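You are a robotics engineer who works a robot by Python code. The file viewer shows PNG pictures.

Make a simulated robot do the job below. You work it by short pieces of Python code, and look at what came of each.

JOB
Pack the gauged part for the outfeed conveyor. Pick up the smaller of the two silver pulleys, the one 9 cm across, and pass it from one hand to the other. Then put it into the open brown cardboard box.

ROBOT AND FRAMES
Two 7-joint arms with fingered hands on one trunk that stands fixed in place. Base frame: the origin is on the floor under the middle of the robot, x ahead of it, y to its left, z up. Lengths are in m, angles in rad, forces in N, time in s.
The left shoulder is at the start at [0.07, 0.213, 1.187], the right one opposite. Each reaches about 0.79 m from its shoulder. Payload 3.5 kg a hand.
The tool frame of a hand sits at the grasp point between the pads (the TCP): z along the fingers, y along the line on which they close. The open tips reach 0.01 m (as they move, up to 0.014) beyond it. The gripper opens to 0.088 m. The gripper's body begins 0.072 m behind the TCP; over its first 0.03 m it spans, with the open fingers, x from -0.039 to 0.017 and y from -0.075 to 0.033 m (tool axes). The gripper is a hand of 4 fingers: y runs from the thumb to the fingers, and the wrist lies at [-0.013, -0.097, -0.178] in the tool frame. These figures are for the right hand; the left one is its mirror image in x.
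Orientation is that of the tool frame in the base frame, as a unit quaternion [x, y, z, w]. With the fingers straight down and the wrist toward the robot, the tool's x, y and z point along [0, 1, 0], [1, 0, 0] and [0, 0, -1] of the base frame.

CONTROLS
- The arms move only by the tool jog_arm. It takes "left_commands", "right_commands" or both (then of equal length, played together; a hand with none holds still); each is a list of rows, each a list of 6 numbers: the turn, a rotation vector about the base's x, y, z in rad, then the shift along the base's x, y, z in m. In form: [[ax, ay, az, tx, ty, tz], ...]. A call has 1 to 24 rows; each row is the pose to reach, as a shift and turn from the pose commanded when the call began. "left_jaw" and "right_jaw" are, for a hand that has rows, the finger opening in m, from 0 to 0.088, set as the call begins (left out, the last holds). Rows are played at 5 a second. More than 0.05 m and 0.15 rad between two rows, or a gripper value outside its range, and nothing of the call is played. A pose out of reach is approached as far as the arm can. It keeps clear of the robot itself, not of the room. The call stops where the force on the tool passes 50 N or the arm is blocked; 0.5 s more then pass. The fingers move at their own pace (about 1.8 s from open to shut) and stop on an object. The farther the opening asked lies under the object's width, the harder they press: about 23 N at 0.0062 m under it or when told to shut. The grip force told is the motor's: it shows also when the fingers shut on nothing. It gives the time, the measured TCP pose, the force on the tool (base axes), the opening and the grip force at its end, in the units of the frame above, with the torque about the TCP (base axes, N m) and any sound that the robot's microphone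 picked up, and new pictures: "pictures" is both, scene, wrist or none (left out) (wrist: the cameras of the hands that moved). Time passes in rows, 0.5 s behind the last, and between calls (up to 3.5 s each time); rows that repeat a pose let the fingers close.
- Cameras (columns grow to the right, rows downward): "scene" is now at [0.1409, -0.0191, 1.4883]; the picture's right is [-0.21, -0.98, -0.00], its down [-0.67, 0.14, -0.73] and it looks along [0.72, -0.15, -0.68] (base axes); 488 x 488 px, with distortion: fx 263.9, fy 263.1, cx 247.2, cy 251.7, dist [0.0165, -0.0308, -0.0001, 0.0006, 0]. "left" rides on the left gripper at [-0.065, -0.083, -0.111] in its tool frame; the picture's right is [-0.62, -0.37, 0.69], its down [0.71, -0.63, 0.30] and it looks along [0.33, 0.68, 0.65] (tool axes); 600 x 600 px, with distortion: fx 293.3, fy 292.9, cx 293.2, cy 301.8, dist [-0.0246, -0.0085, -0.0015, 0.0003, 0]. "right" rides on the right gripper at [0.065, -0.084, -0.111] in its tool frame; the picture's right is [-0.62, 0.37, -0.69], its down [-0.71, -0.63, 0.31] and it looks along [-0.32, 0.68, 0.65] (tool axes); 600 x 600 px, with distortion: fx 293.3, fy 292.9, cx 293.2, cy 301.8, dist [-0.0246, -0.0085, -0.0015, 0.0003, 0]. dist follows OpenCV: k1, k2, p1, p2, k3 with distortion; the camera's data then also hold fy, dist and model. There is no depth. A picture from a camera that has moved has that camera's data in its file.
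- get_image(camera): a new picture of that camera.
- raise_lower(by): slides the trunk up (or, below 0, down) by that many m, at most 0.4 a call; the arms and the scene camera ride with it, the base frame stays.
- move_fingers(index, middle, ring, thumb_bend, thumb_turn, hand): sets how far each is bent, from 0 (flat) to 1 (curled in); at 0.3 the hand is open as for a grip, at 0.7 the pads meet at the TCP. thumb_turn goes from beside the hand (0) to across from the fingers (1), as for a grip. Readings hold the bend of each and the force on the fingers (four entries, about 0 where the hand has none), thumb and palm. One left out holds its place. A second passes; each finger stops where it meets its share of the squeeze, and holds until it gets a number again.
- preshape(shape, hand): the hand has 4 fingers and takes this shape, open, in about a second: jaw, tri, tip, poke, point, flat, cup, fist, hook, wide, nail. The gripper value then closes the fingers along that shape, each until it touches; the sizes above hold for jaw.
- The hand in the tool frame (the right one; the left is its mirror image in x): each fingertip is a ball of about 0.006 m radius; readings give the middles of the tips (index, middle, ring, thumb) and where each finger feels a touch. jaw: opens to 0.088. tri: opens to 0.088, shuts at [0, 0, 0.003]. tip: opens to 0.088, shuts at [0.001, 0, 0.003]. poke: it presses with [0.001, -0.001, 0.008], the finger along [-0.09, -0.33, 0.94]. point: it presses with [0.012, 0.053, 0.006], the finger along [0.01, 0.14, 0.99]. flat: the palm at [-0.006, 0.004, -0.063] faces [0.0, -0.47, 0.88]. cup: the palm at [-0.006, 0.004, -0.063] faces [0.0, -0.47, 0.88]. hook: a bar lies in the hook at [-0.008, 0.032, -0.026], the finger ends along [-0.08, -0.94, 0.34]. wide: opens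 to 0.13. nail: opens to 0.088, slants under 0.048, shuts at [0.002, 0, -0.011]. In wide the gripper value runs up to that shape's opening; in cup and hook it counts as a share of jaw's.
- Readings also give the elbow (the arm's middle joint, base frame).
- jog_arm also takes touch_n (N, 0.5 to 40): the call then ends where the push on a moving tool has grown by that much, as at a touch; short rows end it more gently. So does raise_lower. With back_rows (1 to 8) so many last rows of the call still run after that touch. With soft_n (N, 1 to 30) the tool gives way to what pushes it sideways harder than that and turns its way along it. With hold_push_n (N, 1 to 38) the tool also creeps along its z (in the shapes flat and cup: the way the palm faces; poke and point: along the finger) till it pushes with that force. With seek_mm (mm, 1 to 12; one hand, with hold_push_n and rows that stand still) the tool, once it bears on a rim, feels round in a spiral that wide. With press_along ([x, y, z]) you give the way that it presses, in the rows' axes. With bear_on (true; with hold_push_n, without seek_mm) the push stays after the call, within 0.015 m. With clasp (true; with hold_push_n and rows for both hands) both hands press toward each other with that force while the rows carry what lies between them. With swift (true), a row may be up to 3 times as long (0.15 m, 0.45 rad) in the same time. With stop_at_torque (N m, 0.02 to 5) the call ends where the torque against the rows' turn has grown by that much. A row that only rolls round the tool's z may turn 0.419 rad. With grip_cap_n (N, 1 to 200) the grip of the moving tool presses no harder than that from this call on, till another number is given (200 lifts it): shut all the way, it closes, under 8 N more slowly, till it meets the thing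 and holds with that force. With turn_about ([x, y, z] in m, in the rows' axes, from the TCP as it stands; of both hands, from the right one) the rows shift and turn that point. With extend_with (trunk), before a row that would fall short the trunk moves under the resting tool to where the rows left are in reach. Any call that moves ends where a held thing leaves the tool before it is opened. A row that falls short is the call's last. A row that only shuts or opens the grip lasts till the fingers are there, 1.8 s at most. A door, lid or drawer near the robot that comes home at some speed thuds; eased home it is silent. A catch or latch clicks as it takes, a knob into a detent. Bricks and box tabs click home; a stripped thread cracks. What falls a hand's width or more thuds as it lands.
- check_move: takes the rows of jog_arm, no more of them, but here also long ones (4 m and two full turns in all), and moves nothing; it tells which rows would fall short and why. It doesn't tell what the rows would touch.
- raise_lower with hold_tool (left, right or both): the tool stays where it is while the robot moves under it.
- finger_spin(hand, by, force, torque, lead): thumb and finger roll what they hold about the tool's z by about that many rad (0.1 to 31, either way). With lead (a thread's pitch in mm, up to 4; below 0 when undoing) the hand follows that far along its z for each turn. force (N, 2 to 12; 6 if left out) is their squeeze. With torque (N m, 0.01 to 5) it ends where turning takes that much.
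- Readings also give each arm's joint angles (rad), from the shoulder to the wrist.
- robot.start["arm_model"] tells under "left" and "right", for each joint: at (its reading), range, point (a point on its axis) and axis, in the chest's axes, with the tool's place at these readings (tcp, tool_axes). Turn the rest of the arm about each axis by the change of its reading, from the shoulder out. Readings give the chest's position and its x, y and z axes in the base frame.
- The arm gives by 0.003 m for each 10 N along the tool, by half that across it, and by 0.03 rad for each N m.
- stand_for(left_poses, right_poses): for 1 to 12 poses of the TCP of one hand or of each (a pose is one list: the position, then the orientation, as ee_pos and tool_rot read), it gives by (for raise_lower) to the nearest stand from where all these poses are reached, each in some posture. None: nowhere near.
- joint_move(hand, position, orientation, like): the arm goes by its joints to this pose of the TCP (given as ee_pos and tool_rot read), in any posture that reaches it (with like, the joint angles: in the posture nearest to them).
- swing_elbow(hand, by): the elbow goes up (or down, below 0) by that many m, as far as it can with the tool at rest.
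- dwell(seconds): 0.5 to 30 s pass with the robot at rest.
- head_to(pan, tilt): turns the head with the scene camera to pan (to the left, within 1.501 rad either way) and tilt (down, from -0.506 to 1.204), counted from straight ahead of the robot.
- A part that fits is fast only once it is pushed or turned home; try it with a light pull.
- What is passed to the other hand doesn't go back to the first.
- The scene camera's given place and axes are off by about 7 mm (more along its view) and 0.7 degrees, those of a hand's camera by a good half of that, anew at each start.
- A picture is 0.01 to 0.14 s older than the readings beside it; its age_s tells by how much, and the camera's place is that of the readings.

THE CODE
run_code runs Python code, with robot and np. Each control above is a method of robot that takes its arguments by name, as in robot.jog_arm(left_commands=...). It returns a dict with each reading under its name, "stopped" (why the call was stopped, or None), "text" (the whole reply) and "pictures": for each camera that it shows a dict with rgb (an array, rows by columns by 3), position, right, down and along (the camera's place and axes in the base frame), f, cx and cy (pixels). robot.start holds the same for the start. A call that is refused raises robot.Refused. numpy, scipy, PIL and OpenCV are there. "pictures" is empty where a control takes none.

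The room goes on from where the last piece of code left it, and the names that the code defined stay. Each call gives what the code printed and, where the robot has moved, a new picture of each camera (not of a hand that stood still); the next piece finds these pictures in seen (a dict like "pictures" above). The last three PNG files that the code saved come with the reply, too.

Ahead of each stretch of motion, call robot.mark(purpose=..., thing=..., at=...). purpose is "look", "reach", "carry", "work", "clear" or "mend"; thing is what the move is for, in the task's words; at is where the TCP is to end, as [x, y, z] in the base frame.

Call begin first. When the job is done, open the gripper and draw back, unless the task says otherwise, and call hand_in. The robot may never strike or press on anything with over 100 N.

Request:
begin()

```text
The code runs in /workdir/runs/start0.
t: 0.0
left_ee_pos: [0.4934, 0.1115, 1.4294]
left_tool_rot: [0.708, 0.706, -0.001, 0.0]
left_force: [-0.5, -0.6, 0.2]
left_wrist_torque: [-0.01, 0.03, -0.02]
left_width: 0.0874
left_grip_force: 0.0
left_shape: jaw
left_bend: [0.3, 0.3, 0.3, 0.3, 0.97]
left_finger forces: [0.0, 0.0, 0.1, 0.1, 0.0, 0.0]
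left_fingertips: [[-0.0046, 0.0486, 0.002], [0.0089, 0.0503, 0.0032], [0.0232, 0.0497, 0.0001], [-0.0002, -0.0504, 0.0004]]
left_joint angles: [2.939, -0.12, 0.349, 0.911, 0.796, -1.312, -0.457]
left_elbow: [0.1539, 0.1682, 1.4695]
right_ee_pos: [0.4742, -0.324, 1.3719]
right_tool_rot: [0.708, 0.706, -0.001, -0.001]
right_force: [-0.1, 0.0, -0.3]
right_wrist_torque: [0.03, 0.0, -0.01]
right_width: 0.0879
right_grip_force: 0.1
right_shape: jaw
right_bend: [0.3, 0.3, 0.3, 0.3, 0.97]
right_finger forces: [0.0, 0.1, 0.0, 0.1, 0.0, 0.0]
right_fingertips: [[0.0048, 0.0487, 0.0024], [-0.0087, 0.0507, 0.0029], [-0.023, 0.0503, 0.0001], [0.0001, -0.0506, 0.0014]]
right_joint angles: [2.965, -0.012, -0.74, 1.222, -1.073, -0.965, 0.44]
right_elbow: [0.1399, -0.2267, 1.4756]
trunk travel left (down, up): [-0.75, 0.09]
chest position: [0.0021, -0.0002, 1.1873]
chest axes: [[1.0, -0.0002, -0.0023], [0.0002, 1.0, 0.0008], [0.0023, -0.0008, 1.0]]
head pan, tilt: [-0.206, 0.745]
at 0 s; pictures: scene, right, left
```

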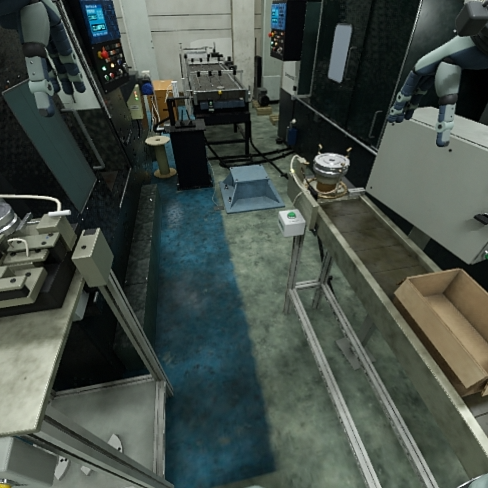

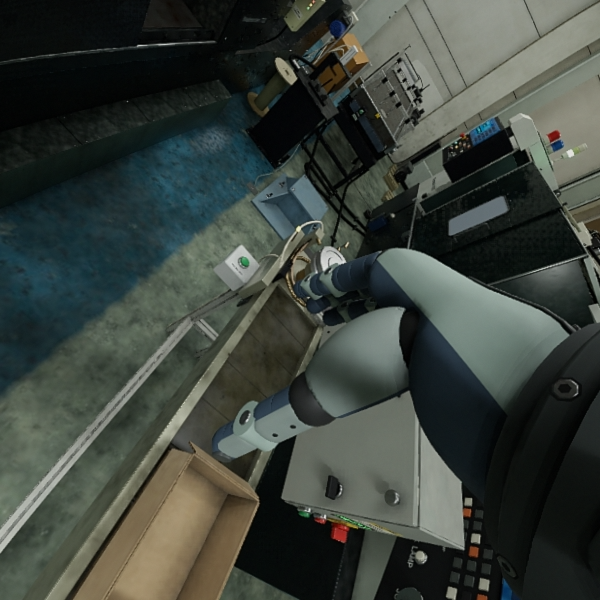

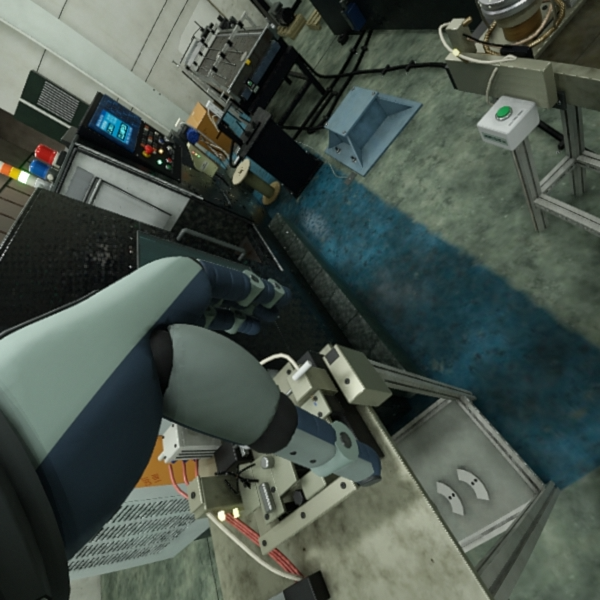

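```python
from PIL import Image
import cv2, json
print(robot.start.keys())
print(json.dumps(robot.start["arm_model"], default=str))
S0 = robot.start["pictures"]
for k,v in S0.items():
    print(k, {a:b for a,b in v.items() if a!='rgb'})
    Image.fromarray(v['rgb']).save(f'start_{k}.png')
robot.mark(purpose="look", thing="the silver pulley on the gauge", at=[0.4934,0.1115,1.4294])
r = robot.head_to(pan=0.75, tilt=0.75)
print(r['text'])
P1 = r['pictures']['scene']
print({a:b for a,b in P1.items() if a!='rgb'})
Image.fromarray(P1['rgb']).resize((976,976),Image.LANCZOS).save('s1.png')
```

```text
dict_keys(['stopped', 'text', 't', 'left_ee_pos', 'left_tool_rot', 'left_force', 'left_wrist_torque', 'left_width', 'left_grip_force', 'left_shape', 'left_bend', 'left_finger forces', 'left_fingertips', 'left_joint angles', 'left_elbow', 'right_ee_pos', 'right_tool_rot', 'right_force', 'right_wrist_torque', 'right_width', 'right_grip_force', 'right_shape', 'right_bend', 'right_finger forces', 'right_fingertips', 'right_joint angles', 'right_elbow', 'trunk travel left (down, up)', 'chest position', 'chest axes', 'head pan, tilt', 'pictures', 'arm_model'])
{"left": {"at": [2.93844, -0.12113, 0.34959, 0.91141, 0.79517, -1.31319, -0.4571], "range": [[-1.15192, 2.96706], [-0.40143, 2.56563], [-2.56563, 2.56563], [0.03491, 2.51327], [-1.46608, 1.46608], [-2.00713, 2.00713], [-3.00197, 3.00197]], "point": [[0.0672, 0.1463, 0.0002], [0.0672, 0.2138, 0.0002], [0.0848, 0.2032, 0.0863], [0.1521, 0.1685, 0.2806], [0.3271, 0.0959, 0.3991], [0.3883, 0.1268, 0.4223], [0.4215, 0.1267, 0.3785]], "axis": [[0.0, -1.0, 0.0008], [-0.9799, 0.0002, 0.1995], [-0.1981, 0.1201, -0.9728], [0.3582, 0.9327, 0.0422], [-0.4024, 0.1135, 0.9084], [0.3507, -0.8975, 0.2675], [-0.6046, 0.0012, 0.7965]], "slides": [false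, false, false, false, false, false, false], "tcp": [0.4857, 0.1139, 0.2449], "tool_axes": [[0.001, 1.0, -0.0007], [1.0, -0.001, 0.0035], [0.0035, -0.0007, -1.0]]}, "right": {"at": [2.96497, -0.01204, -0.73967, 1.22138, -1.07303, -0.96534, 0.43912], "range": [[-1.15192, 2.96706], [-0.40143, 2.56563], [-2.56563, 2.56563], [0.03491, 2.51327], [-1.46608, 1.46608], [-2.00713, 2.00713], [-3.00197, 3.00197]], "point": [[0.0672, -0.1445, 0.0004], [0.0672, -0.212, 0.0005], [0.0826, -0.2109, 0.0877], [0.1395, -0.2277, 0.2876], [0.3019, -0.3601, 0.3654], [0.3696, -0.3349, 0.3651], [0.4029, -0.3349, 0.3213]], "axis": [[0.0, -1.0, 0.0008], [0.9849, -0.0001, -0.1734], [0.1733, 0.0127, 0.9848], [0.6623, 0.7386, -0.1261], [0.0867, -0.2427, -0.9662], [0.3377, -0.9053, 0.2577], [0.6047, -0.0012, -0.7964]], "slides": [false, false, false, false, false, false, false], "tcp": [0.4672, -0.3225, 0.1876], "tool_axes": [[0.0011, 1.0, -0.0007], [1.0, -0.0011, 0.0036], [0.0036, -0.0007, -1.0]]}}
scene {'position': array([ 0.1409, -0.0191,  1.4883]), 'right': array([-2.051e-01, -9.787e-01, -3.000e-04]), 'down': array([-0.6659,  0.1397, -0.7328]), 'along': array([ 0.7173, -0.1501, -0.6804]), 'f': 263.9, 'cx': 247.2, 'cy': 251.7, 'fy': 263.1, 'dist': array([ 0.0165, -0.0308, -0.0001,  0.0006,  0.    ]), 'model': 'radial', 'age_s': 0.047}
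right {'position': array([ 0.3883, -0.2587,  1.4844]), 'right': array([ 0.3697, -0.62  ,  0.6921]), 'down': array([-0.6304, -0.7146, -0.3035]), 'along': array([ 0.6826, -0.324 , -0.655 ]), 'f': 293.3, 'cx': 293.2, 'cy': 301.8, 'fy': 292.9, 'dist': array([-0.0246, -0.0085, -0.0015,  0.0003,  0.    ]), 'model': 'radial', 'age_s': 0.025}
left {'position': array([0.4098, 0.0454, 1.5407]), 'right': array([-0.3701, -0.6181, -0.6935]), 'down': array([-0.6297,  0.7159, -0.3018]), 'along': array([ 0.683 ,  0.3251, -0.6541]), 'f': 293.3, 'cx': 293.2, 'cy': 301.8, 'fy': 292.9, 'dist': array([-0.0246, -0.0085, -0.0015,  0.0003,  0.    ]), 'model': 'radial', 'age_s': 0.028}
t: 1.6
left_ee_pos: [0.4932, 0.1115, 1.4292]
left_tool_rot: [0.708, 0.706, -0.001, 0.0]
left_force: [0.2, 0.3, -0.2]
left_wrist_torque: [0.0, 0.0, -0.02]
left_width: 0.0874
left_grip_force: 0.0
left_shape: jaw
left_bend: [0.3, 0.3, 0.3, 0.3, 0.97]
left_finger forces: [0.1, 0.0, 0.1, 0.1, 0.0, 0.1]
left_fingertips: [[-0.0046, 0.0486, 0.002], [0.0089, 0.0503, 0.0032], [0.0232, 0.0497, 0.0001], [-0.0002, -0.0504, 0.0004]]
left_joint angles: [2.937, -0.122, 0.349, 0.911, 0.794, -1.314, -0.457]
left_elbow: [0.1551, 0.1651, 1.466]
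right_ee_pos: [0.4741, -0.3235, 1.3721]
right_tool_rot: [0.708, 0.706, 0.0, -0.001]
right_force: [0.4, 0.4, -0.7]
right_wrist_torque: [0.03, 0.0, -0.01]
right_width: 0.0879
right_grip_force: 0.0
right_shape: jaw
right_bend: [0.3, 0.3, 0.3, 0.3, 0.97]
right_finger forces: [0.0, 0.1, 0.1, 0.0, 0.1, 0.1]
right_fingertips: [[0.0048, 0.0487, 0.0024], [-0.0087, 0.0507, 0.0029], [-0.023, 0.0503, 0.0001], [0.0001, -0.0506, 0.0014]]
right_joint angles: [2.965, -0.012, -0.737, 1.22, -1.073, -0.969, 0.442]
right_elbow: [0.1399, -0.2267, 1.4756]
trunk travel left (down, up): [-0.75, 0.09]
chest position: [0.0019, -0.0006, 1.1873]
chest axes: [[1.0, 0.0, -0.0023], [0.0, 1.0, 0.0007], [0.0023, -0.0007, 1.0]]
head pan, tilt: [0.749, 0.749]
{'position': array([0.1186, 0.0594, 1.4882]), 'right': array([ 0.6808, -0.7325, -0.0021]), 'down': array([-0.5004, -0.463 , -0.7316]), 'along': array([ 0.5349,  0.4991, -0.6817]), 'f': 263.9, 'cx': 247.2, 'cy': 251.7, 'fy': 263.1, 'dist': array([ 0.0165, -0.0308, -0.0001,  0.0006,  0.    ]), 'model': 'radial', 'age_s': 0.049}
at 2 s; pictures: scene, start_right.png, start_left.png, s1.png
```

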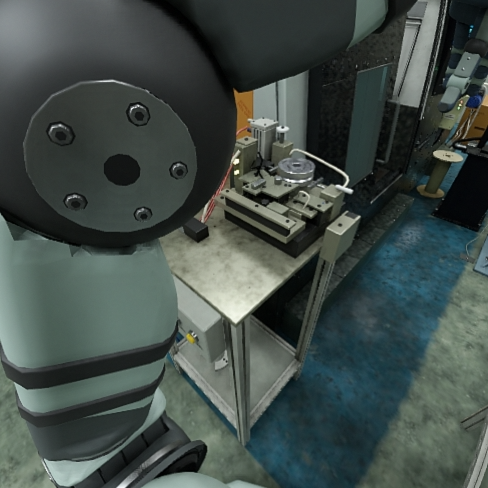

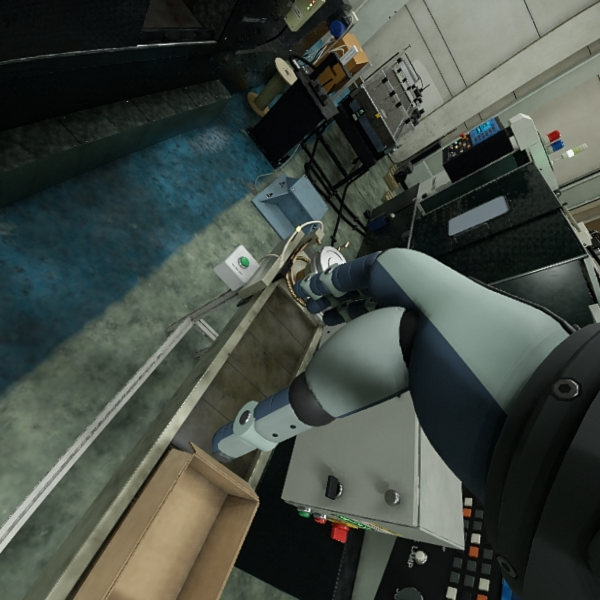

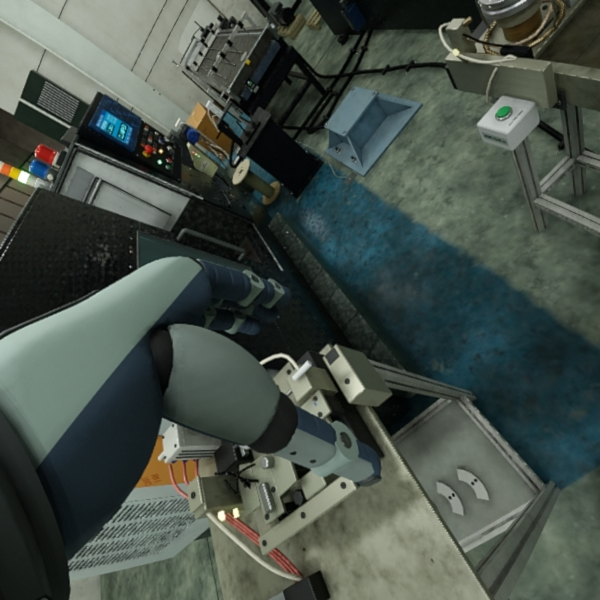

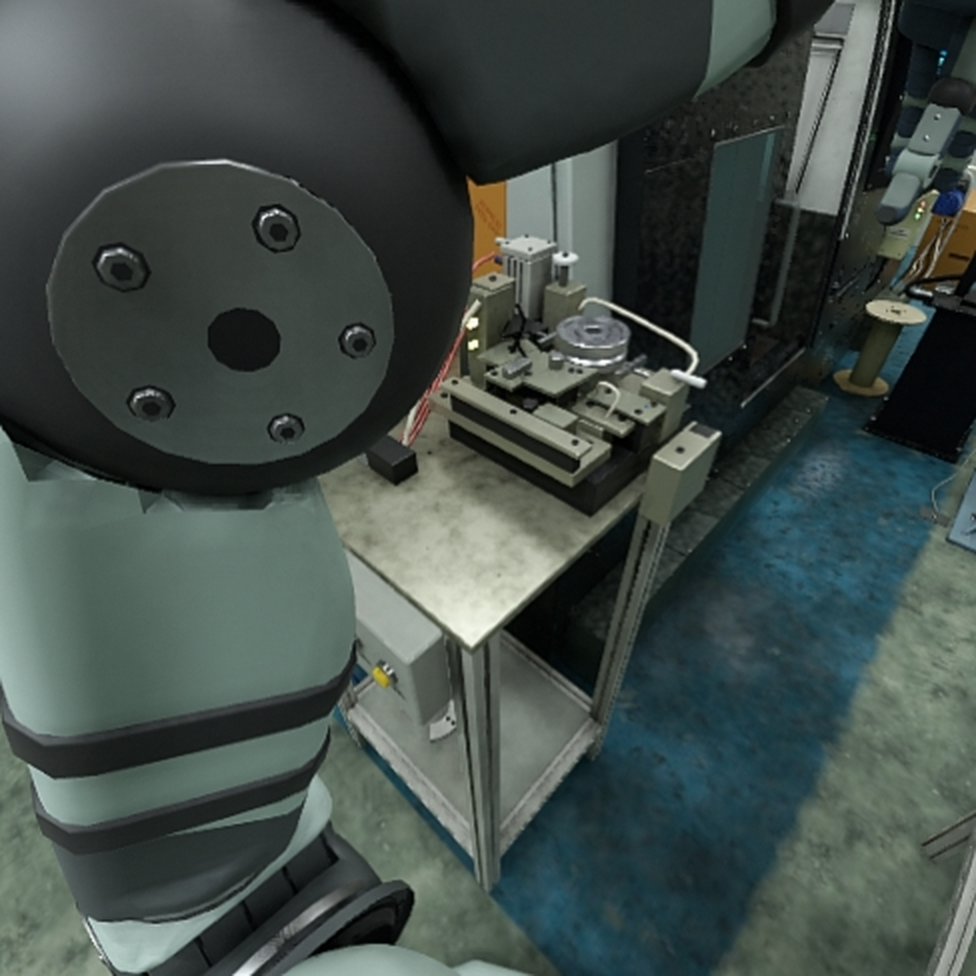

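```python
from scipy.spatial.transform import Rotation as Rot
def K(c): return np.array([[c['f'],0,c['cx']],[0,c.get('fy',c['f']),c['cy']],[0,0,1.]])
def Rc(c): 
    M=np.array([c['right'],c['down'],c['along']]).T
    u,_,vt=np.linalg.svd(M); return u@vt
def ray(c,u,v):
    p=cv2.undistortPoints(np.array([[[u,v]]],float),K(c),np.array(c['dist'],float))[0,0]
    d=Rc(c)@np.array([p[0],p[1],1.]); return np.array(c['position']), d/np.linalg.norm(d)
def proj(c,P):
    P=np.atleast_2d(np.array(P,float)); Q=(P-np.array(c['position']))@Rc(c)
    return cv2.projectPoints(Q,np.zeros(3),np.zeros(3),K(c),np.array(c['dist'],float))[0][:,0]
def onz(c,u,v,z):
    o,d=ray(c,u,v); return o+d*(z-o[2])/d[2]
def tri(obs):
    A=np.zeros((3,3));b=np.zeros(3);L=[]
    for c,u,v in obs:
        o,d=ray(c,u,v);M=np.eye(3)-np.outer(d,d);A+=M;b+=M@o;L.append((o,M))
    p=np.linalg.solve(A,b); return p,[float(np.linalg.norm(M@(p-o))) for o,M in L]
def crop(c,x0,y0,x1,y1,s,name,grid=10,pts=None,gamma=1.0):
    im=c['rgb'][y0:y1,x0:x1]
    if gamma!=1.0: im=(255*(im/255.)**gamma).astype(np.uint8)
    im=cv2.resize(im,None,fx=s,fy=s,interpolation=cv2.INTER_CUBIC).copy()
    if grid:
        for x in range((x0//grid+1)*grid,x1,grid):
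            X=int((x-x0+.5)*s); cv2.line(im,(X,0),(X,8),(255,255,0),1); cv2.putText(im,str(x),(X-12,20),0,0.35,(255,255,0),1)
        for y in range((y0//grid+1)*grid,y1,grid):
            Y=int((y-y0+.5)*s); cv2.line(im,(0,Y),(8,Y),(255,255,0),1); cv2.putText(im,str(y),(10,Y+4),0,0.35,(255,255,0),1)
    if pts is not None:
        for p in pts:
            cv2.circle(im,(int((p[0]-x0+.5)*s),int((p[1]-y0+.5)*s)),1,(255,0,0),-1)
    Image.fromarray(im).save(name); return im
crop(P1,220,100,380,260,6,'a.png')
crop(S0['scene'],0,170,130,330,6,'b.png')
crop(S0['scene'],270,130,390,250,8,'c.png')
```

```text
at 2 s; pictures: a.png, b.png, c.png
```

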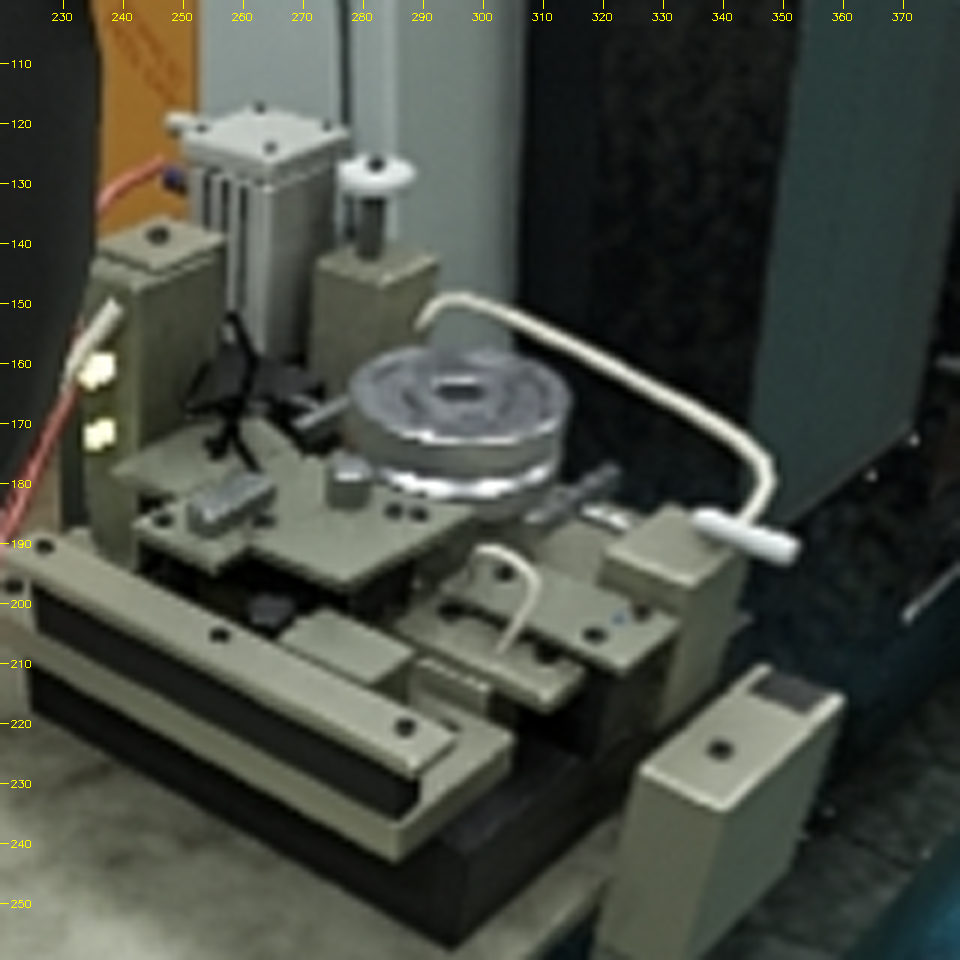

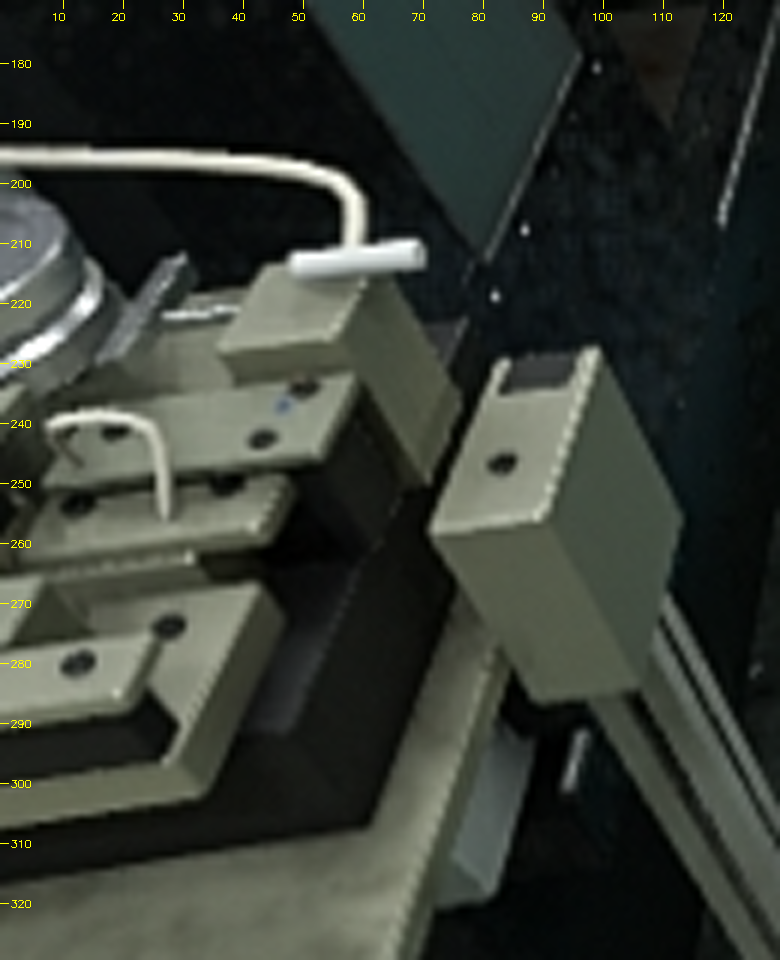

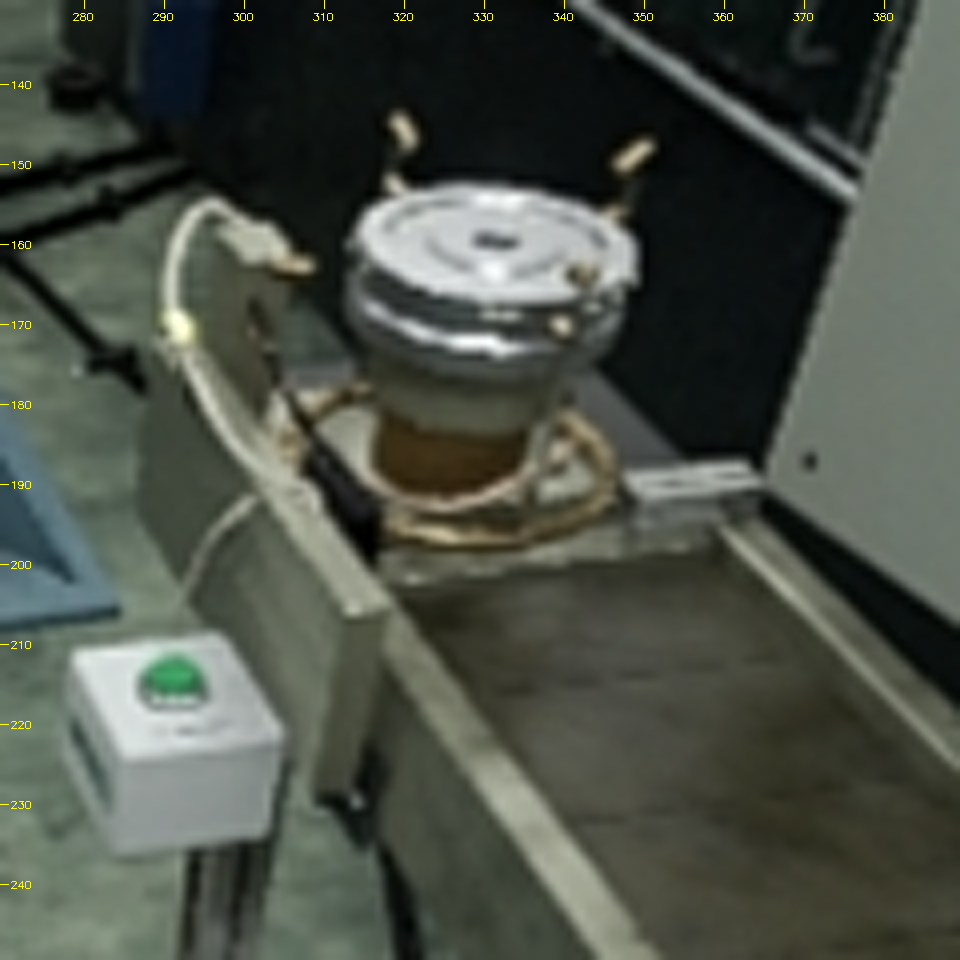

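```python
crop(S0['left'],180,320,420,560,4,'a.png')
crop(S0['left'],440,0,600,160,6,'b.png')
crop(S0['right'],200,200,380,340,5,'c.png')
```

```text
at 2 s; pictures: a.png, b.png, c.png
```

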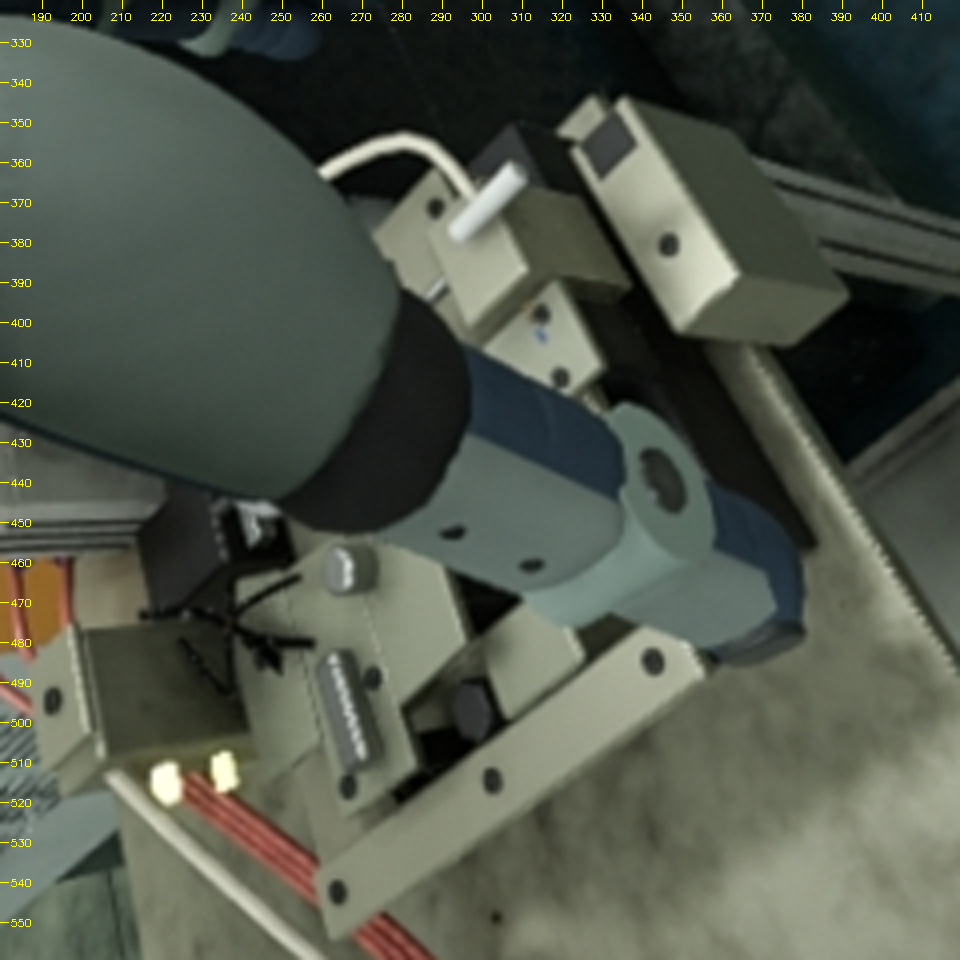

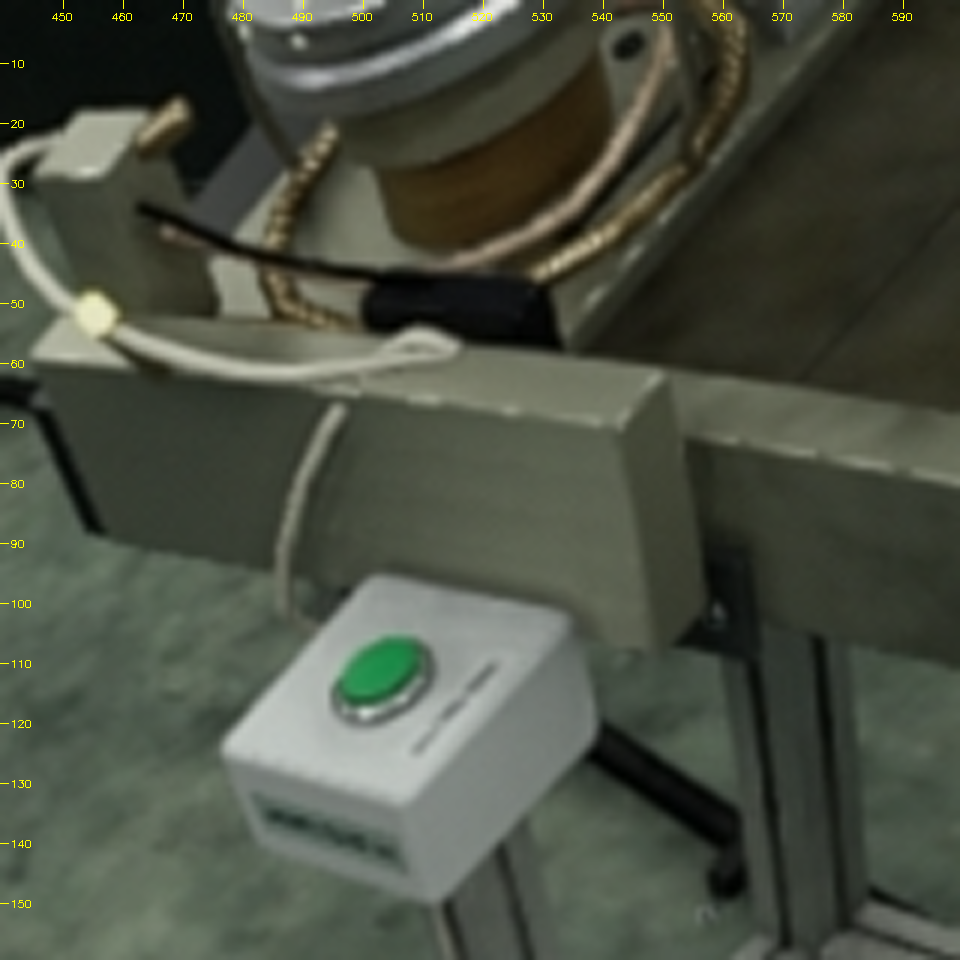

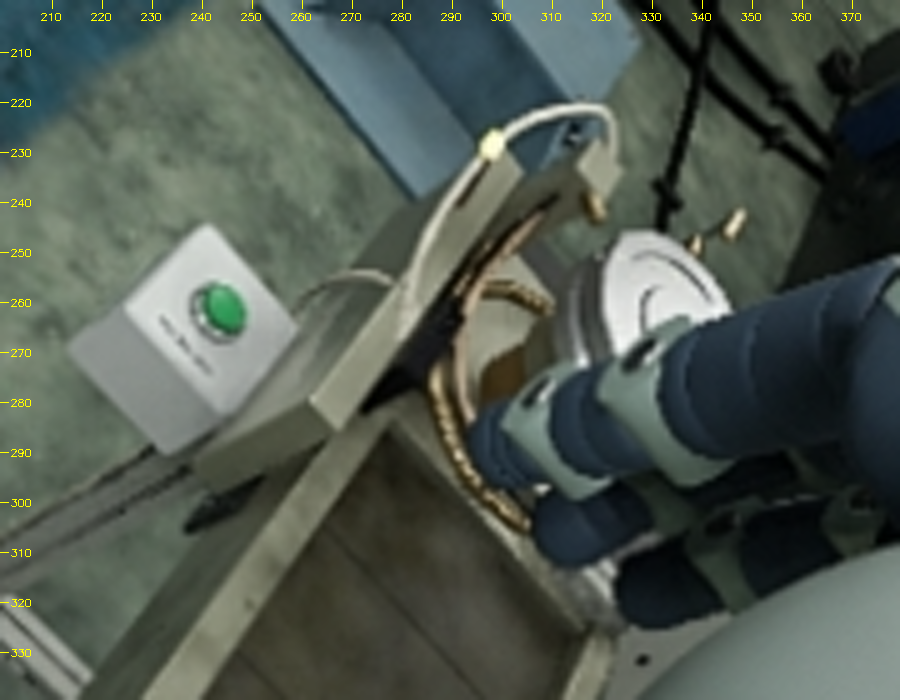

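```python
sc,lf,rt=S0['scene'],S0['left'],S0['right']
T={
'hole box':[(P1,339.6,224.3),(sc,83.2,246.7),(lf,346.7,380.5)],
'bolt bar1':[(P1,287.2,220.7),(sc,12.6,280),(lf,342.8,484.5)],
'bolt bar2':[(P1,256.3,205.3),(lf,302.5,514.5)],
'bolt bar3':[(P1,227,190.4),(lf,264,542.3)],
'bolt p1':[(P1,318.7,205.2),(sc,43.3,242.6),(lf,319.7,413.7)],
'bolt p2':[(P1,326.3,201.4),(sc,50.2,234),(lf,315,397.8)],
'white tip':[(P1,351.5,191),(sc,69.5,211.7),(lf,309.5,362.5)],
'white base':[(P1,336,186),(sc,48.5,213.5),(lf,293.5,378)],
'post top':[(P1,245.8,138.6),(lf,192.5,494.5)],
'hex top':[(P1,277.7,177.3),(lf,264.5,461.5)],
'bolt plate':[(P1,246.7,186.3),(lf,266.7,516)],
'bolt plate2':[(P1,263.5,186.3),(lf,272.5,488.8)],
'green':[(sc,291.2,213.6),(lf,503.3,111),(rt,244.3,261.2)],
'lamp':[(sc,292,170),(lf,455.3,51.7),(rt,298,228.3)],
'brass':[(sc,320,145.5),(rt,347,244)],
}
for k,o in T.items():
    p,e=tri(o); print(k,p.round(4),np.round(e,4))
for z in (0.98,1.0,1.02,1.04,1.06,1.08):
    a=onz(P1,277.8,164.5,z);b=onz(P1,314.5,166,z);c=onz(P1,296,164.7,z)
    print(z,c.round(3),np.linalg.norm(a-b).round(4))
for z in (0.85,0.9,0.95,1.0):
    a=onz(sc,314,159.5,z);b=onz(sc,349,162,z);c=onz(sc,331.3,159.6,z)
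    print(z,c.round(3),np.linalg.norm(a-b).round(4))
```

```text
hole box [0.6323 0.2433 1.1091] [0.0024 0.003  0.0043]
bolt bar1 [0.496  0.3014 1.1652] [0.002  0.0033 0.0049]
bolt bar2 [0.4939 0.3848 1.1696] [0.0037 0.0037]
bolt bar3 [0.4932 0.4767 1.1713] [0.0039 0.0039]
bolt p1 [0.5953 0.2878 1.1605] [0.0022 0.0037 0.005 ]
bolt p2 [0.6211 0.2833 1.1601] [0.0019 0.0035 0.0045]
white tip [0.6613 0.2486 1.1824] [0.0023 0.0041 0.0045]
white base [0.6613 0.288  1.1826] [0.0031 0.0031 0.0057]
post top [0.5848 0.5008 1.2619] [0.0046 0.0046]
hex top [0.5769 0.3929 1.2016] [0.0032 0.0032]
bolt plate [0.5157 0.4341 1.1892] [0.0042 0.0042]
bolt plate2 [0.5414 0.4055 1.1893] [0.0041 0.0041]
green [ 0.9639 -0.3636  0.8903] [0.0087 0.0055 0.0062]
lamp [ 1.0882 -0.3933  1.014 ] [0.0103 0.0068 0.0066]
brass [ 1.1003 -0.5049  1.0967] [0.007 0.007]
0.98 [1.071 0.655 0.98 ] 0.158
1.0 [1.033 0.632 1.   ] 0.1517
1.02 [0.996 0.608 1.02 ] 0.1455
1.04 [0.958 0.585 1.04 ] 0.1393
1.06 [0.921 0.562 1.06 ] 0.1331
1.08 [0.883 0.538 1.08 ] 0.1269
0.85 [ 1.471 -0.785  0.85 ] 0.1922
0.9 [ 1.366 -0.725  0.9  ] 0.1772
0.95 [ 1.262 -0.665  0.95 ] 0.1621
1.0 [ 1.158 -0.605  1.   ] 0.1471
at 2 s; pictures: none, as the robot has not moved
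```

```python
crop(sc,368,240,488,420,5,'a.png')
crop(rt,60,420,280,600,4,'b.png')
crop(P1,265,145,330,200,14,'c.png',grid=5)
```

```text
at 2 s; pictures: a.png, b.png, c.png
```

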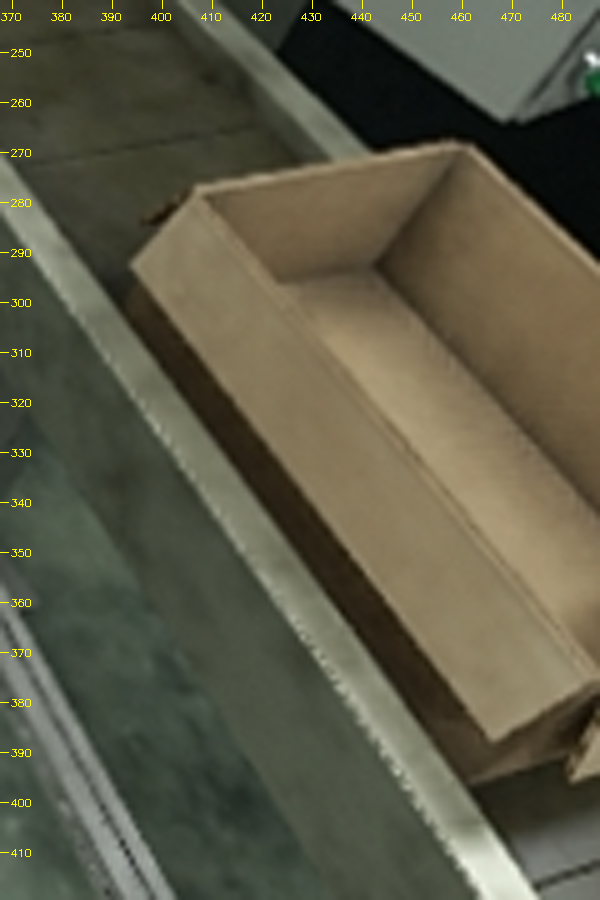

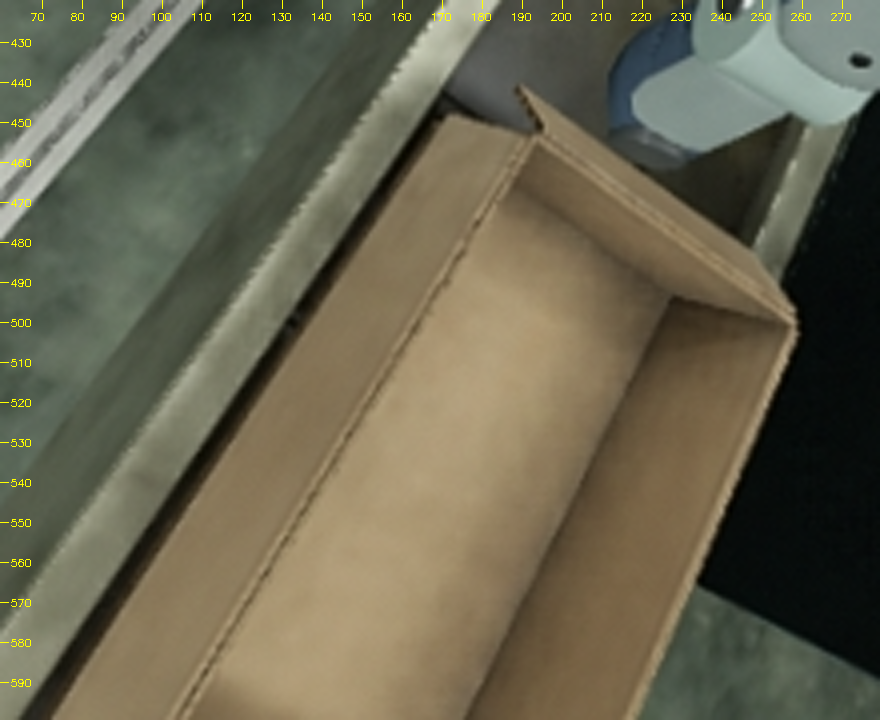

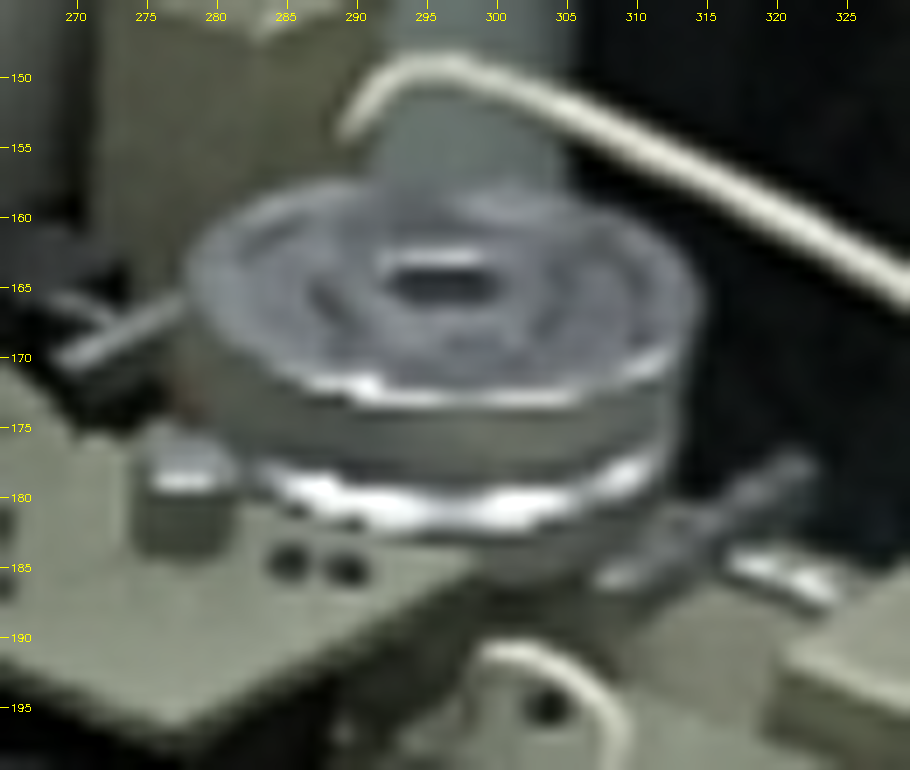

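```python
T={
'rim far-left':[(sc,408.3,278),(rt,194.5,453.5)],
'rim far-right':[(sc,459.7,269.3),(rt,257.5,500)],
'floor far-right':[(sc,442.5,292.7),(rt,227.5,493.5)],
'flap corner':[(sc,394,292.5),(rt,171.5,448.5)],
'flap corner2':[(sc,396.5,284),(rt,189,441.5)],
}
B={}
for k,o in T.items():
    p,e=tri(o); B[k]=p; print(k,p.round(4),np.round(e,4))
zr=(B['rim far-left'][2]+B['rim far-right'][2])/2
print('near-left rim',onz(sc,487,375.5,zr), 'near flap', onz(sc,466,387.5,B['flap corner'][2]))
print('right rim pts',onz(rt,217,598,zr),'left rim',onz(rt,104,598,zr))
print('panel corner',tri([(sc,470,264),(rt,282,498)]))

AM=robot.start['arm_model']
def fk(side,q):
    m=AM[side]; R=np.eye(3); t=np.zeros(3); pts=[]; axs=[]
    for i in range(7):
        p=np.array(m['point'][i]); a=np.array(m['axis'][i]); a=a/np.linalg.norm(a)
        pts.append(R@p+t); axs.append(R@a)
        Ri=Rot.from_rotvec(a*(q[i]-m['at'][i])).as_matrix()
        t=t+R@(p-Ri@p); R=R@Ri
    tcp=R@np.array(m['tcp'])+t
    Rt=R@np.array(m['tool_axes']).T
    return tcp,Rt,np.array(pts),np.array(axs)
for s in('left','right'):
    tcp,Rt,pts,axs=fk(s,AM[s]['at'])
    print(s,tcp+np.array(robot.start['chest position']),robot.start[s+'_ee_pos'],Rt.round(2))
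    print((pts-tcp)@Rt, axs@Rt)
    print(fk(s,np.zeros(7)))
```

```text
rim far-left [ 0.4882 -0.4906  0.9967] [0.007 0.007]
rim far-right [ 0.4911 -0.6503  0.9879] [0.0055 0.0055]
floor far-right [ 0.4871 -0.6448  0.8984] [0.0067 0.0067]
flap corner [ 0.4847 -0.4705  0.9488] [0.0058 0.0058]
flap corner2 [ 0.5075 -0.4902  0.9521] [0.0072 0.0072]
near-left rim [ 0.24133091 -0.49385922  0.99232834] near flap [ 0.24089466 -0.47458674  0.94883857]
right rim pts [ 0.35164551 -0.64425916  0.99232834] left rim [ 0.3012169  -0.48444042  0.99232834]
panel corner (array([ 0.52620404, -0.73491474,  0.9550174 ]), [0.007854037880971838, 0.007854037880971708])
left [0.4878 0.1137 1.4322] [0.4934, 0.1115, 1.4294] [[ 0.  1.  0.]
 [ 1. -0. -0.]
 [-0.  0. -1.]]
[[ 0.03215279 -0.41938885  0.24321257]
 [ 0.09965279 -0.41945635  0.24316532]
 [ 0.08901012 -0.4015444   0.15713434]
 [ 0.05424141 -0.33352965 -0.03690582]
 [-0.01826654 -0.1580423  -0.1547425 ]
 [ 0.01267842 -0.096792   -0.17774993]
 [ 0.01264228 -0.0637452  -0.13383366]] [[-1.00000024e+00  1.00279968e-03 -9.99999680e-05]
 [-9.19548023e-04 -9.79199845e-01 -2.02929354e-01]
 [ 1.20582410e-01 -2.01624148e-01  9.72018954e-01]
 [ 9.33020557e-01  3.57411896e-01 -4.15988287e-02]
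 [ 1.12461800e-01 -3.99334386e-01 -9.09888501e-01]
 [-8.97312776e-01  3.52524410e-01 -2.65637262e-01]
 [ 3.78508545e-05 -6.01827036e-01 -7.98634969e-01]]
(array([ 0.03925053,  0.200488  , -0.78915749]), array([[ 7.83574835e-05,  8.00033099e-01, -5.99966189e-01],
       [ 1.00000038e+00, -5.74027281e-04, -6.28072266e-04],
       [-8.48195369e-04, -5.99966633e-01, -8.00033073e-01]]), array([[ 6.72000000e-02,  1.46300000e-01,  2.00000000e-04],
       [ 6.72108949e-02,  2.13799914e-01,  9.31105583e-05],
       [ 6.73435480e-02,  2.13756331e-01, -8.84241787e-02],
       [ 3.88592335e-02,  2.13527351e-01, -2.95002158e-01],
       [ 6.83494961e-02,  2.13310735e-01, -5.16515786e-01],
       [ 6.84696083e-02,  2.13313865e-01, -5.88893100e-01],
       [ 6.85486732e-02,  2.13251222e-01, -6.43853811e-01]]), array([[ 0.00000000e+00, -9.99999680e-01,  7.99999744e-04],
       [ 9.99997342e-01,  4.22441699e-05,  2.30532093e-03],
       [-2.23674635e-03,  8.44067184e-04,  9.99997142e-01],
       [ 8.91191355e-05,  9.99999645e-01, -8.38180013e-04],
       [ 9.99997402e-01, -3.09589904e-05,  2.27919161e-03],
       [-2.38031184e-05, -9.99999647e-01,  8.39702681e-04],
       [-2.32709676e-03,  8.86225600e-04,  9.99996900e-01]]))
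right [ 0.4693 -0.3227  1.3749] [0.4742, -0.324, 1.3719] [[ 0.  1.  0.]
 [ 1. -0. -0.]
 [-0.  0. -1.]]
[[ 0.17769104 -0.40086972  0.1856354 ]
 [ 0.11019097 -0.40079511  0.18558265]
 [ 0.11124687 -0.3850824   0.09843732]
 [ 0.09436953 -0.32744428 -0.10124608]
 [-0.03790629 -0.16461856 -0.17836876]
 [-0.01263161 -0.09694736 -0.17784268]
 [-0.01256432 -0.06380504 -0.1339228 ]] [[-1.00000024e+00  1.10287965e-03 -9.99999680e-05]
 [ 1.10471721e-03  9.84228835e-01  1.76937254e-01]
 [ 1.22011161e-02  1.76829080e-01 -9.84172600e-01]
 [ 7.39390012e-01  6.61009632e-01  1.27962624e-01]
 [-2.41932812e-01  8.34902104e-02  9.66700078e-01]
 [-9.05100471e-01  3.39620380e-01 -2.55848182e-01]
 [ 2.26509458e-05  6.01859411e-01  7.98611107e-01]]
(array([ 0.03949706, -0.20008893, -0.78897235]), array([[ 1.20596545e-04,  8.00057602e-01, -5.99934155e-01],
       [ 1.00000035e+00, -6.93943094e-04, -7.17085431e-04],
       [-9.91673354e-04, -5.99934598e-01, -8.00057464e-01]]), array([[ 6.72000000e-02, -1.44500000e-01,  4.00000000e-04],
       [ 6.72080825e-02, -2.12000073e-01,  4.08715693e-04],
       [ 6.73693308e-02, -2.12106872e-01, -8.81473264e-02],
       [ 3.89755276e-02, -2.12222546e-01, -2.94723314e-01],
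       [ 6.84693276e-02, -2.12467426e-01, -5.16277857e-01],
       [ 6.86008051e-02, -2.12504439e-01, -5.88516361e-01],
       [ 6.87923371e-02, -2.12512554e-01, -6.43537204e-01]]), array([[ 0.00000000e+00, -9.99999680e-01,  7.99999744e-04],
       [-9.99997238e-01,  3.68380332e-05, -2.35014568e-03],
       [ 2.43252528e-03, -9.27709572e-04, -9.99996611e-01],
       [ 5.20339372e-05,  9.99999593e-01, -9.01116967e-04],
       [-9.99997068e-01,  5.08621786e-05, -2.42100532e-03],
       [-5.82204062e-05, -9.99999586e-01,  9.07899570e-04],
       [ 2.40752761e-03, -9.69309067e-04, -9.99996632e-01]]))
at 2 s; pictures: none, as the robot has not moved
```

```python
from scipy.optimize import least_squares
R0=np.array([[0,1,0],[1,0,0],[0,0,-1.]]).T
def Rz(a): return Rot.from_euler('z',a,degrees=True).as_matrix()
def Rx(a): return Rot.from_euler('x',a,degrees=True).as_matrix()
def Ry(a): return Rot.from_euler('y',a,degrees=True).as_matrix()
def quat(R): return Rot.from_matrix(R).as_quat().tolist()
def ik(side,p,R,q0,chest_z=1.1873,w=0.01):
    lo,hi=np.array(AM[side]['range']).T
    p=np.array(p)-np.array([0.002+0.005,0,chest_z-0.003])
    def f(q):
        t,Rt,_,_=fk(side,q)
        return np.r_[(t-p)*5,Rot.from_matrix(Rt@R.T).as_rotvec(),w*(q-q0)]
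    s=least_squares(f,np.clip(q0,lo+1e-3,hi-1e-3),bounds=(lo,hi),max_nfev=60)
    r=f(s.x); return s.x,np.linalg.norm(r[:3])/5,np.linalg.norm(r[3:6]),np.minimum(s.x-lo,hi-s.x).min()
pc=np.array([0.655,0.393,1.197])
for yaw in (0,20,35,50):
    for cz in (1.1873,1.275):
        q=np.array(AM['left']['at'])
        for h in (0.12,0):
            q,e,er,m=ik('left',pc+[0,0,h],Rz(yaw)@R0,q,cz)
            print(yaw,cz,h,q.round(2),round(e,4),round(er,3),round(m,2),(fk('left',q)[2][3]+[0,0,cz]).round(2))
    print(robot.stand_for(left_poses=[list(pc+[0,0,h])+quat(Rz(yaw)@R0) for h in (0.12,0)])['text'])
```

```text
0 1.1873 0.12 [ 2.25  0.32 -0.01  0.2   0.01 -1.36 -0.33] 0.007 0.036 0.17 [0.3  0.31 1.34]
0 1.1873 0 [ 2.43  0.36 -0.07  0.91  0.01 -0.86 -0.37] 0.0 0.0 0.54 [0.27 0.32 1.38]
0 1.275 0.12 [ 2.38  0.38  0.19  0.71  0.45 -0.97 -0.73] 0.0 0.0 0.59 [0.28 0.32 1.46]
0 1.275 0 [ 2.35  0.52  0.25  1.08  0.38 -0.58 -0.7 ] 0.0 0.0 0.61 [0.27 0.35 1.44]
by: None
20 1.1873 0.12 [ 2.24  0.24 -0.21  0.21  0.03 -1.35  0.  ] 0.0028 0.014 0.17 [0.31 0.29 1.34]
20 1.1873 0 [ 2.45  0.2  -0.23  1.    0.05 -0.78 -0.  ] 0.0 0.0 0.52 [0.27 0.28 1.39]
20 1.275 0.12 [ 2.39  0.28  0.14  0.76  0.63 -0.85 -0.49] 0.0 0.0 0.57 [0.28 0.29 1.46]
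20 1.275 0 [ 2.36  0.42  0.22  1.13  0.54 -0.46 -0.39] 0.0 0.0 0.6 [0.28 0.33 1.45]
by: None
35 1.1873 0.12 [ 2.23  0.19 -0.36  0.2   0.03 -1.38  0.27] 0.0034 0.017 0.17 [0.31 0.28 1.34]
35 1.1873 0 [ 2.41  0.09 -0.35  0.98  0.06 -0.82  0.29] 0.0 0.0 0.49 [0.28 0.25 1.39]
35 1.275 0.12 [ 2.34  0.18  0.06  0.68  0.75 -0.89 -0.3 ] 0.0 0.0 0.58 [0.3  0.27 1.46]
35 1.275 0 [ 2.33  0.31  0.18  1.09  0.66 -0.47 -0.14] 0.0 0.0 0.64 [0.29 0.3  1.45]
by: None
50 1.1873 0.12 [ 2.21  0.14 -0.5   0.2   0.01 -1.43  0.54] 0.0073 0.037 0.17 [0.32 0.27 1.34]
50 1.1873 0 [ 2.33  0.   -0.47  0.9   0.05 -0.94  0.58] 0.0 0.0 0.4 [0.3  0.23 1.37]
50 1.275 0.12 [ 2.23  0.08 -0.16  0.54  0.75 -1.07 -0.03] 0.0001 0.0 0.48 [0.32 0.24 1.43]
50 1.275 0 [ 2.27  0.17  0.04  1.01  0.7  -0.6   0.14] 0.0 0.0 0.57 [0.31 0.26 1.44]
by: None
at 2 s; pictures: scene
```

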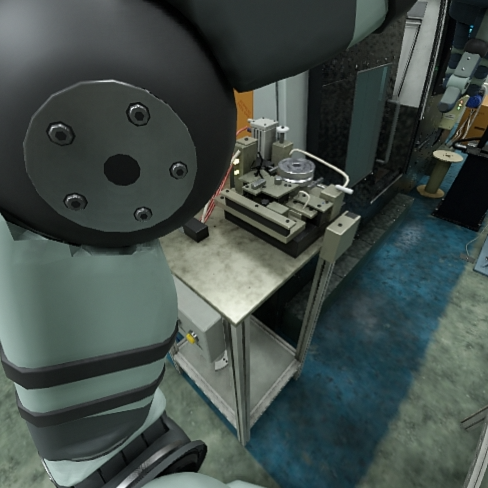

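```python
st=robot.start
def pose(r,s): return np.array(r[s+'_ee_pos']),Rot.from_quat(r[s+'_tool_rot']).as_matrix()
def row(p0,R0_,p,R): return list(Rot.from_matrix(R@R0_.T).as_rotvec())+list(np.array(p)-p0)
pL,RL=pose(r,'left')
for yaw in (0,25):
    for h in (0,0.03,0.06,0.09):
        print(yaw,h,robot.stand_for(left_poses=[list(pc+[0,0,h])+quat(Rz(yaw)@R0)])['text'])
c=robot.check_move(left_commands=[row(pL,RL,pc+[-0.02,-0.02,0.11],Rz(25)@R0),row(pL,RL,pc+[0,0,0.05],Rz(25)@R0),row(pL,RL,pc,Rz(25)@R0)])
print(c)
```

```text
0 0 by: 0.0
0 0.03 by: None
0 0.06 by: None
0 0.09 by: None
25 0 by: 0.0
25 0.03 by: 0.0
25 0.06 by: None
25 0.09 by: None
{'stopped': None, 'text': 'every row is in reach\nleft fingertips at the last pose, as now bent (base frame): [[0.699, 0.411, 1.196], [0.694, 0.424, 1.195], [0.688, 0.436, 1.198], [0.607, 0.373, 1.196]]', 'every row is in reach': '', 'left fingertips at the last pose, as now bent (base frame)': [[0.699, 0.411, 1.196], [0.694, 0.424, 1.195], [0.688, 0.436, 1.198], [0.607, 0.373, 1.196]], 'pictures': {}}
at 2 s; pictures: scene
```

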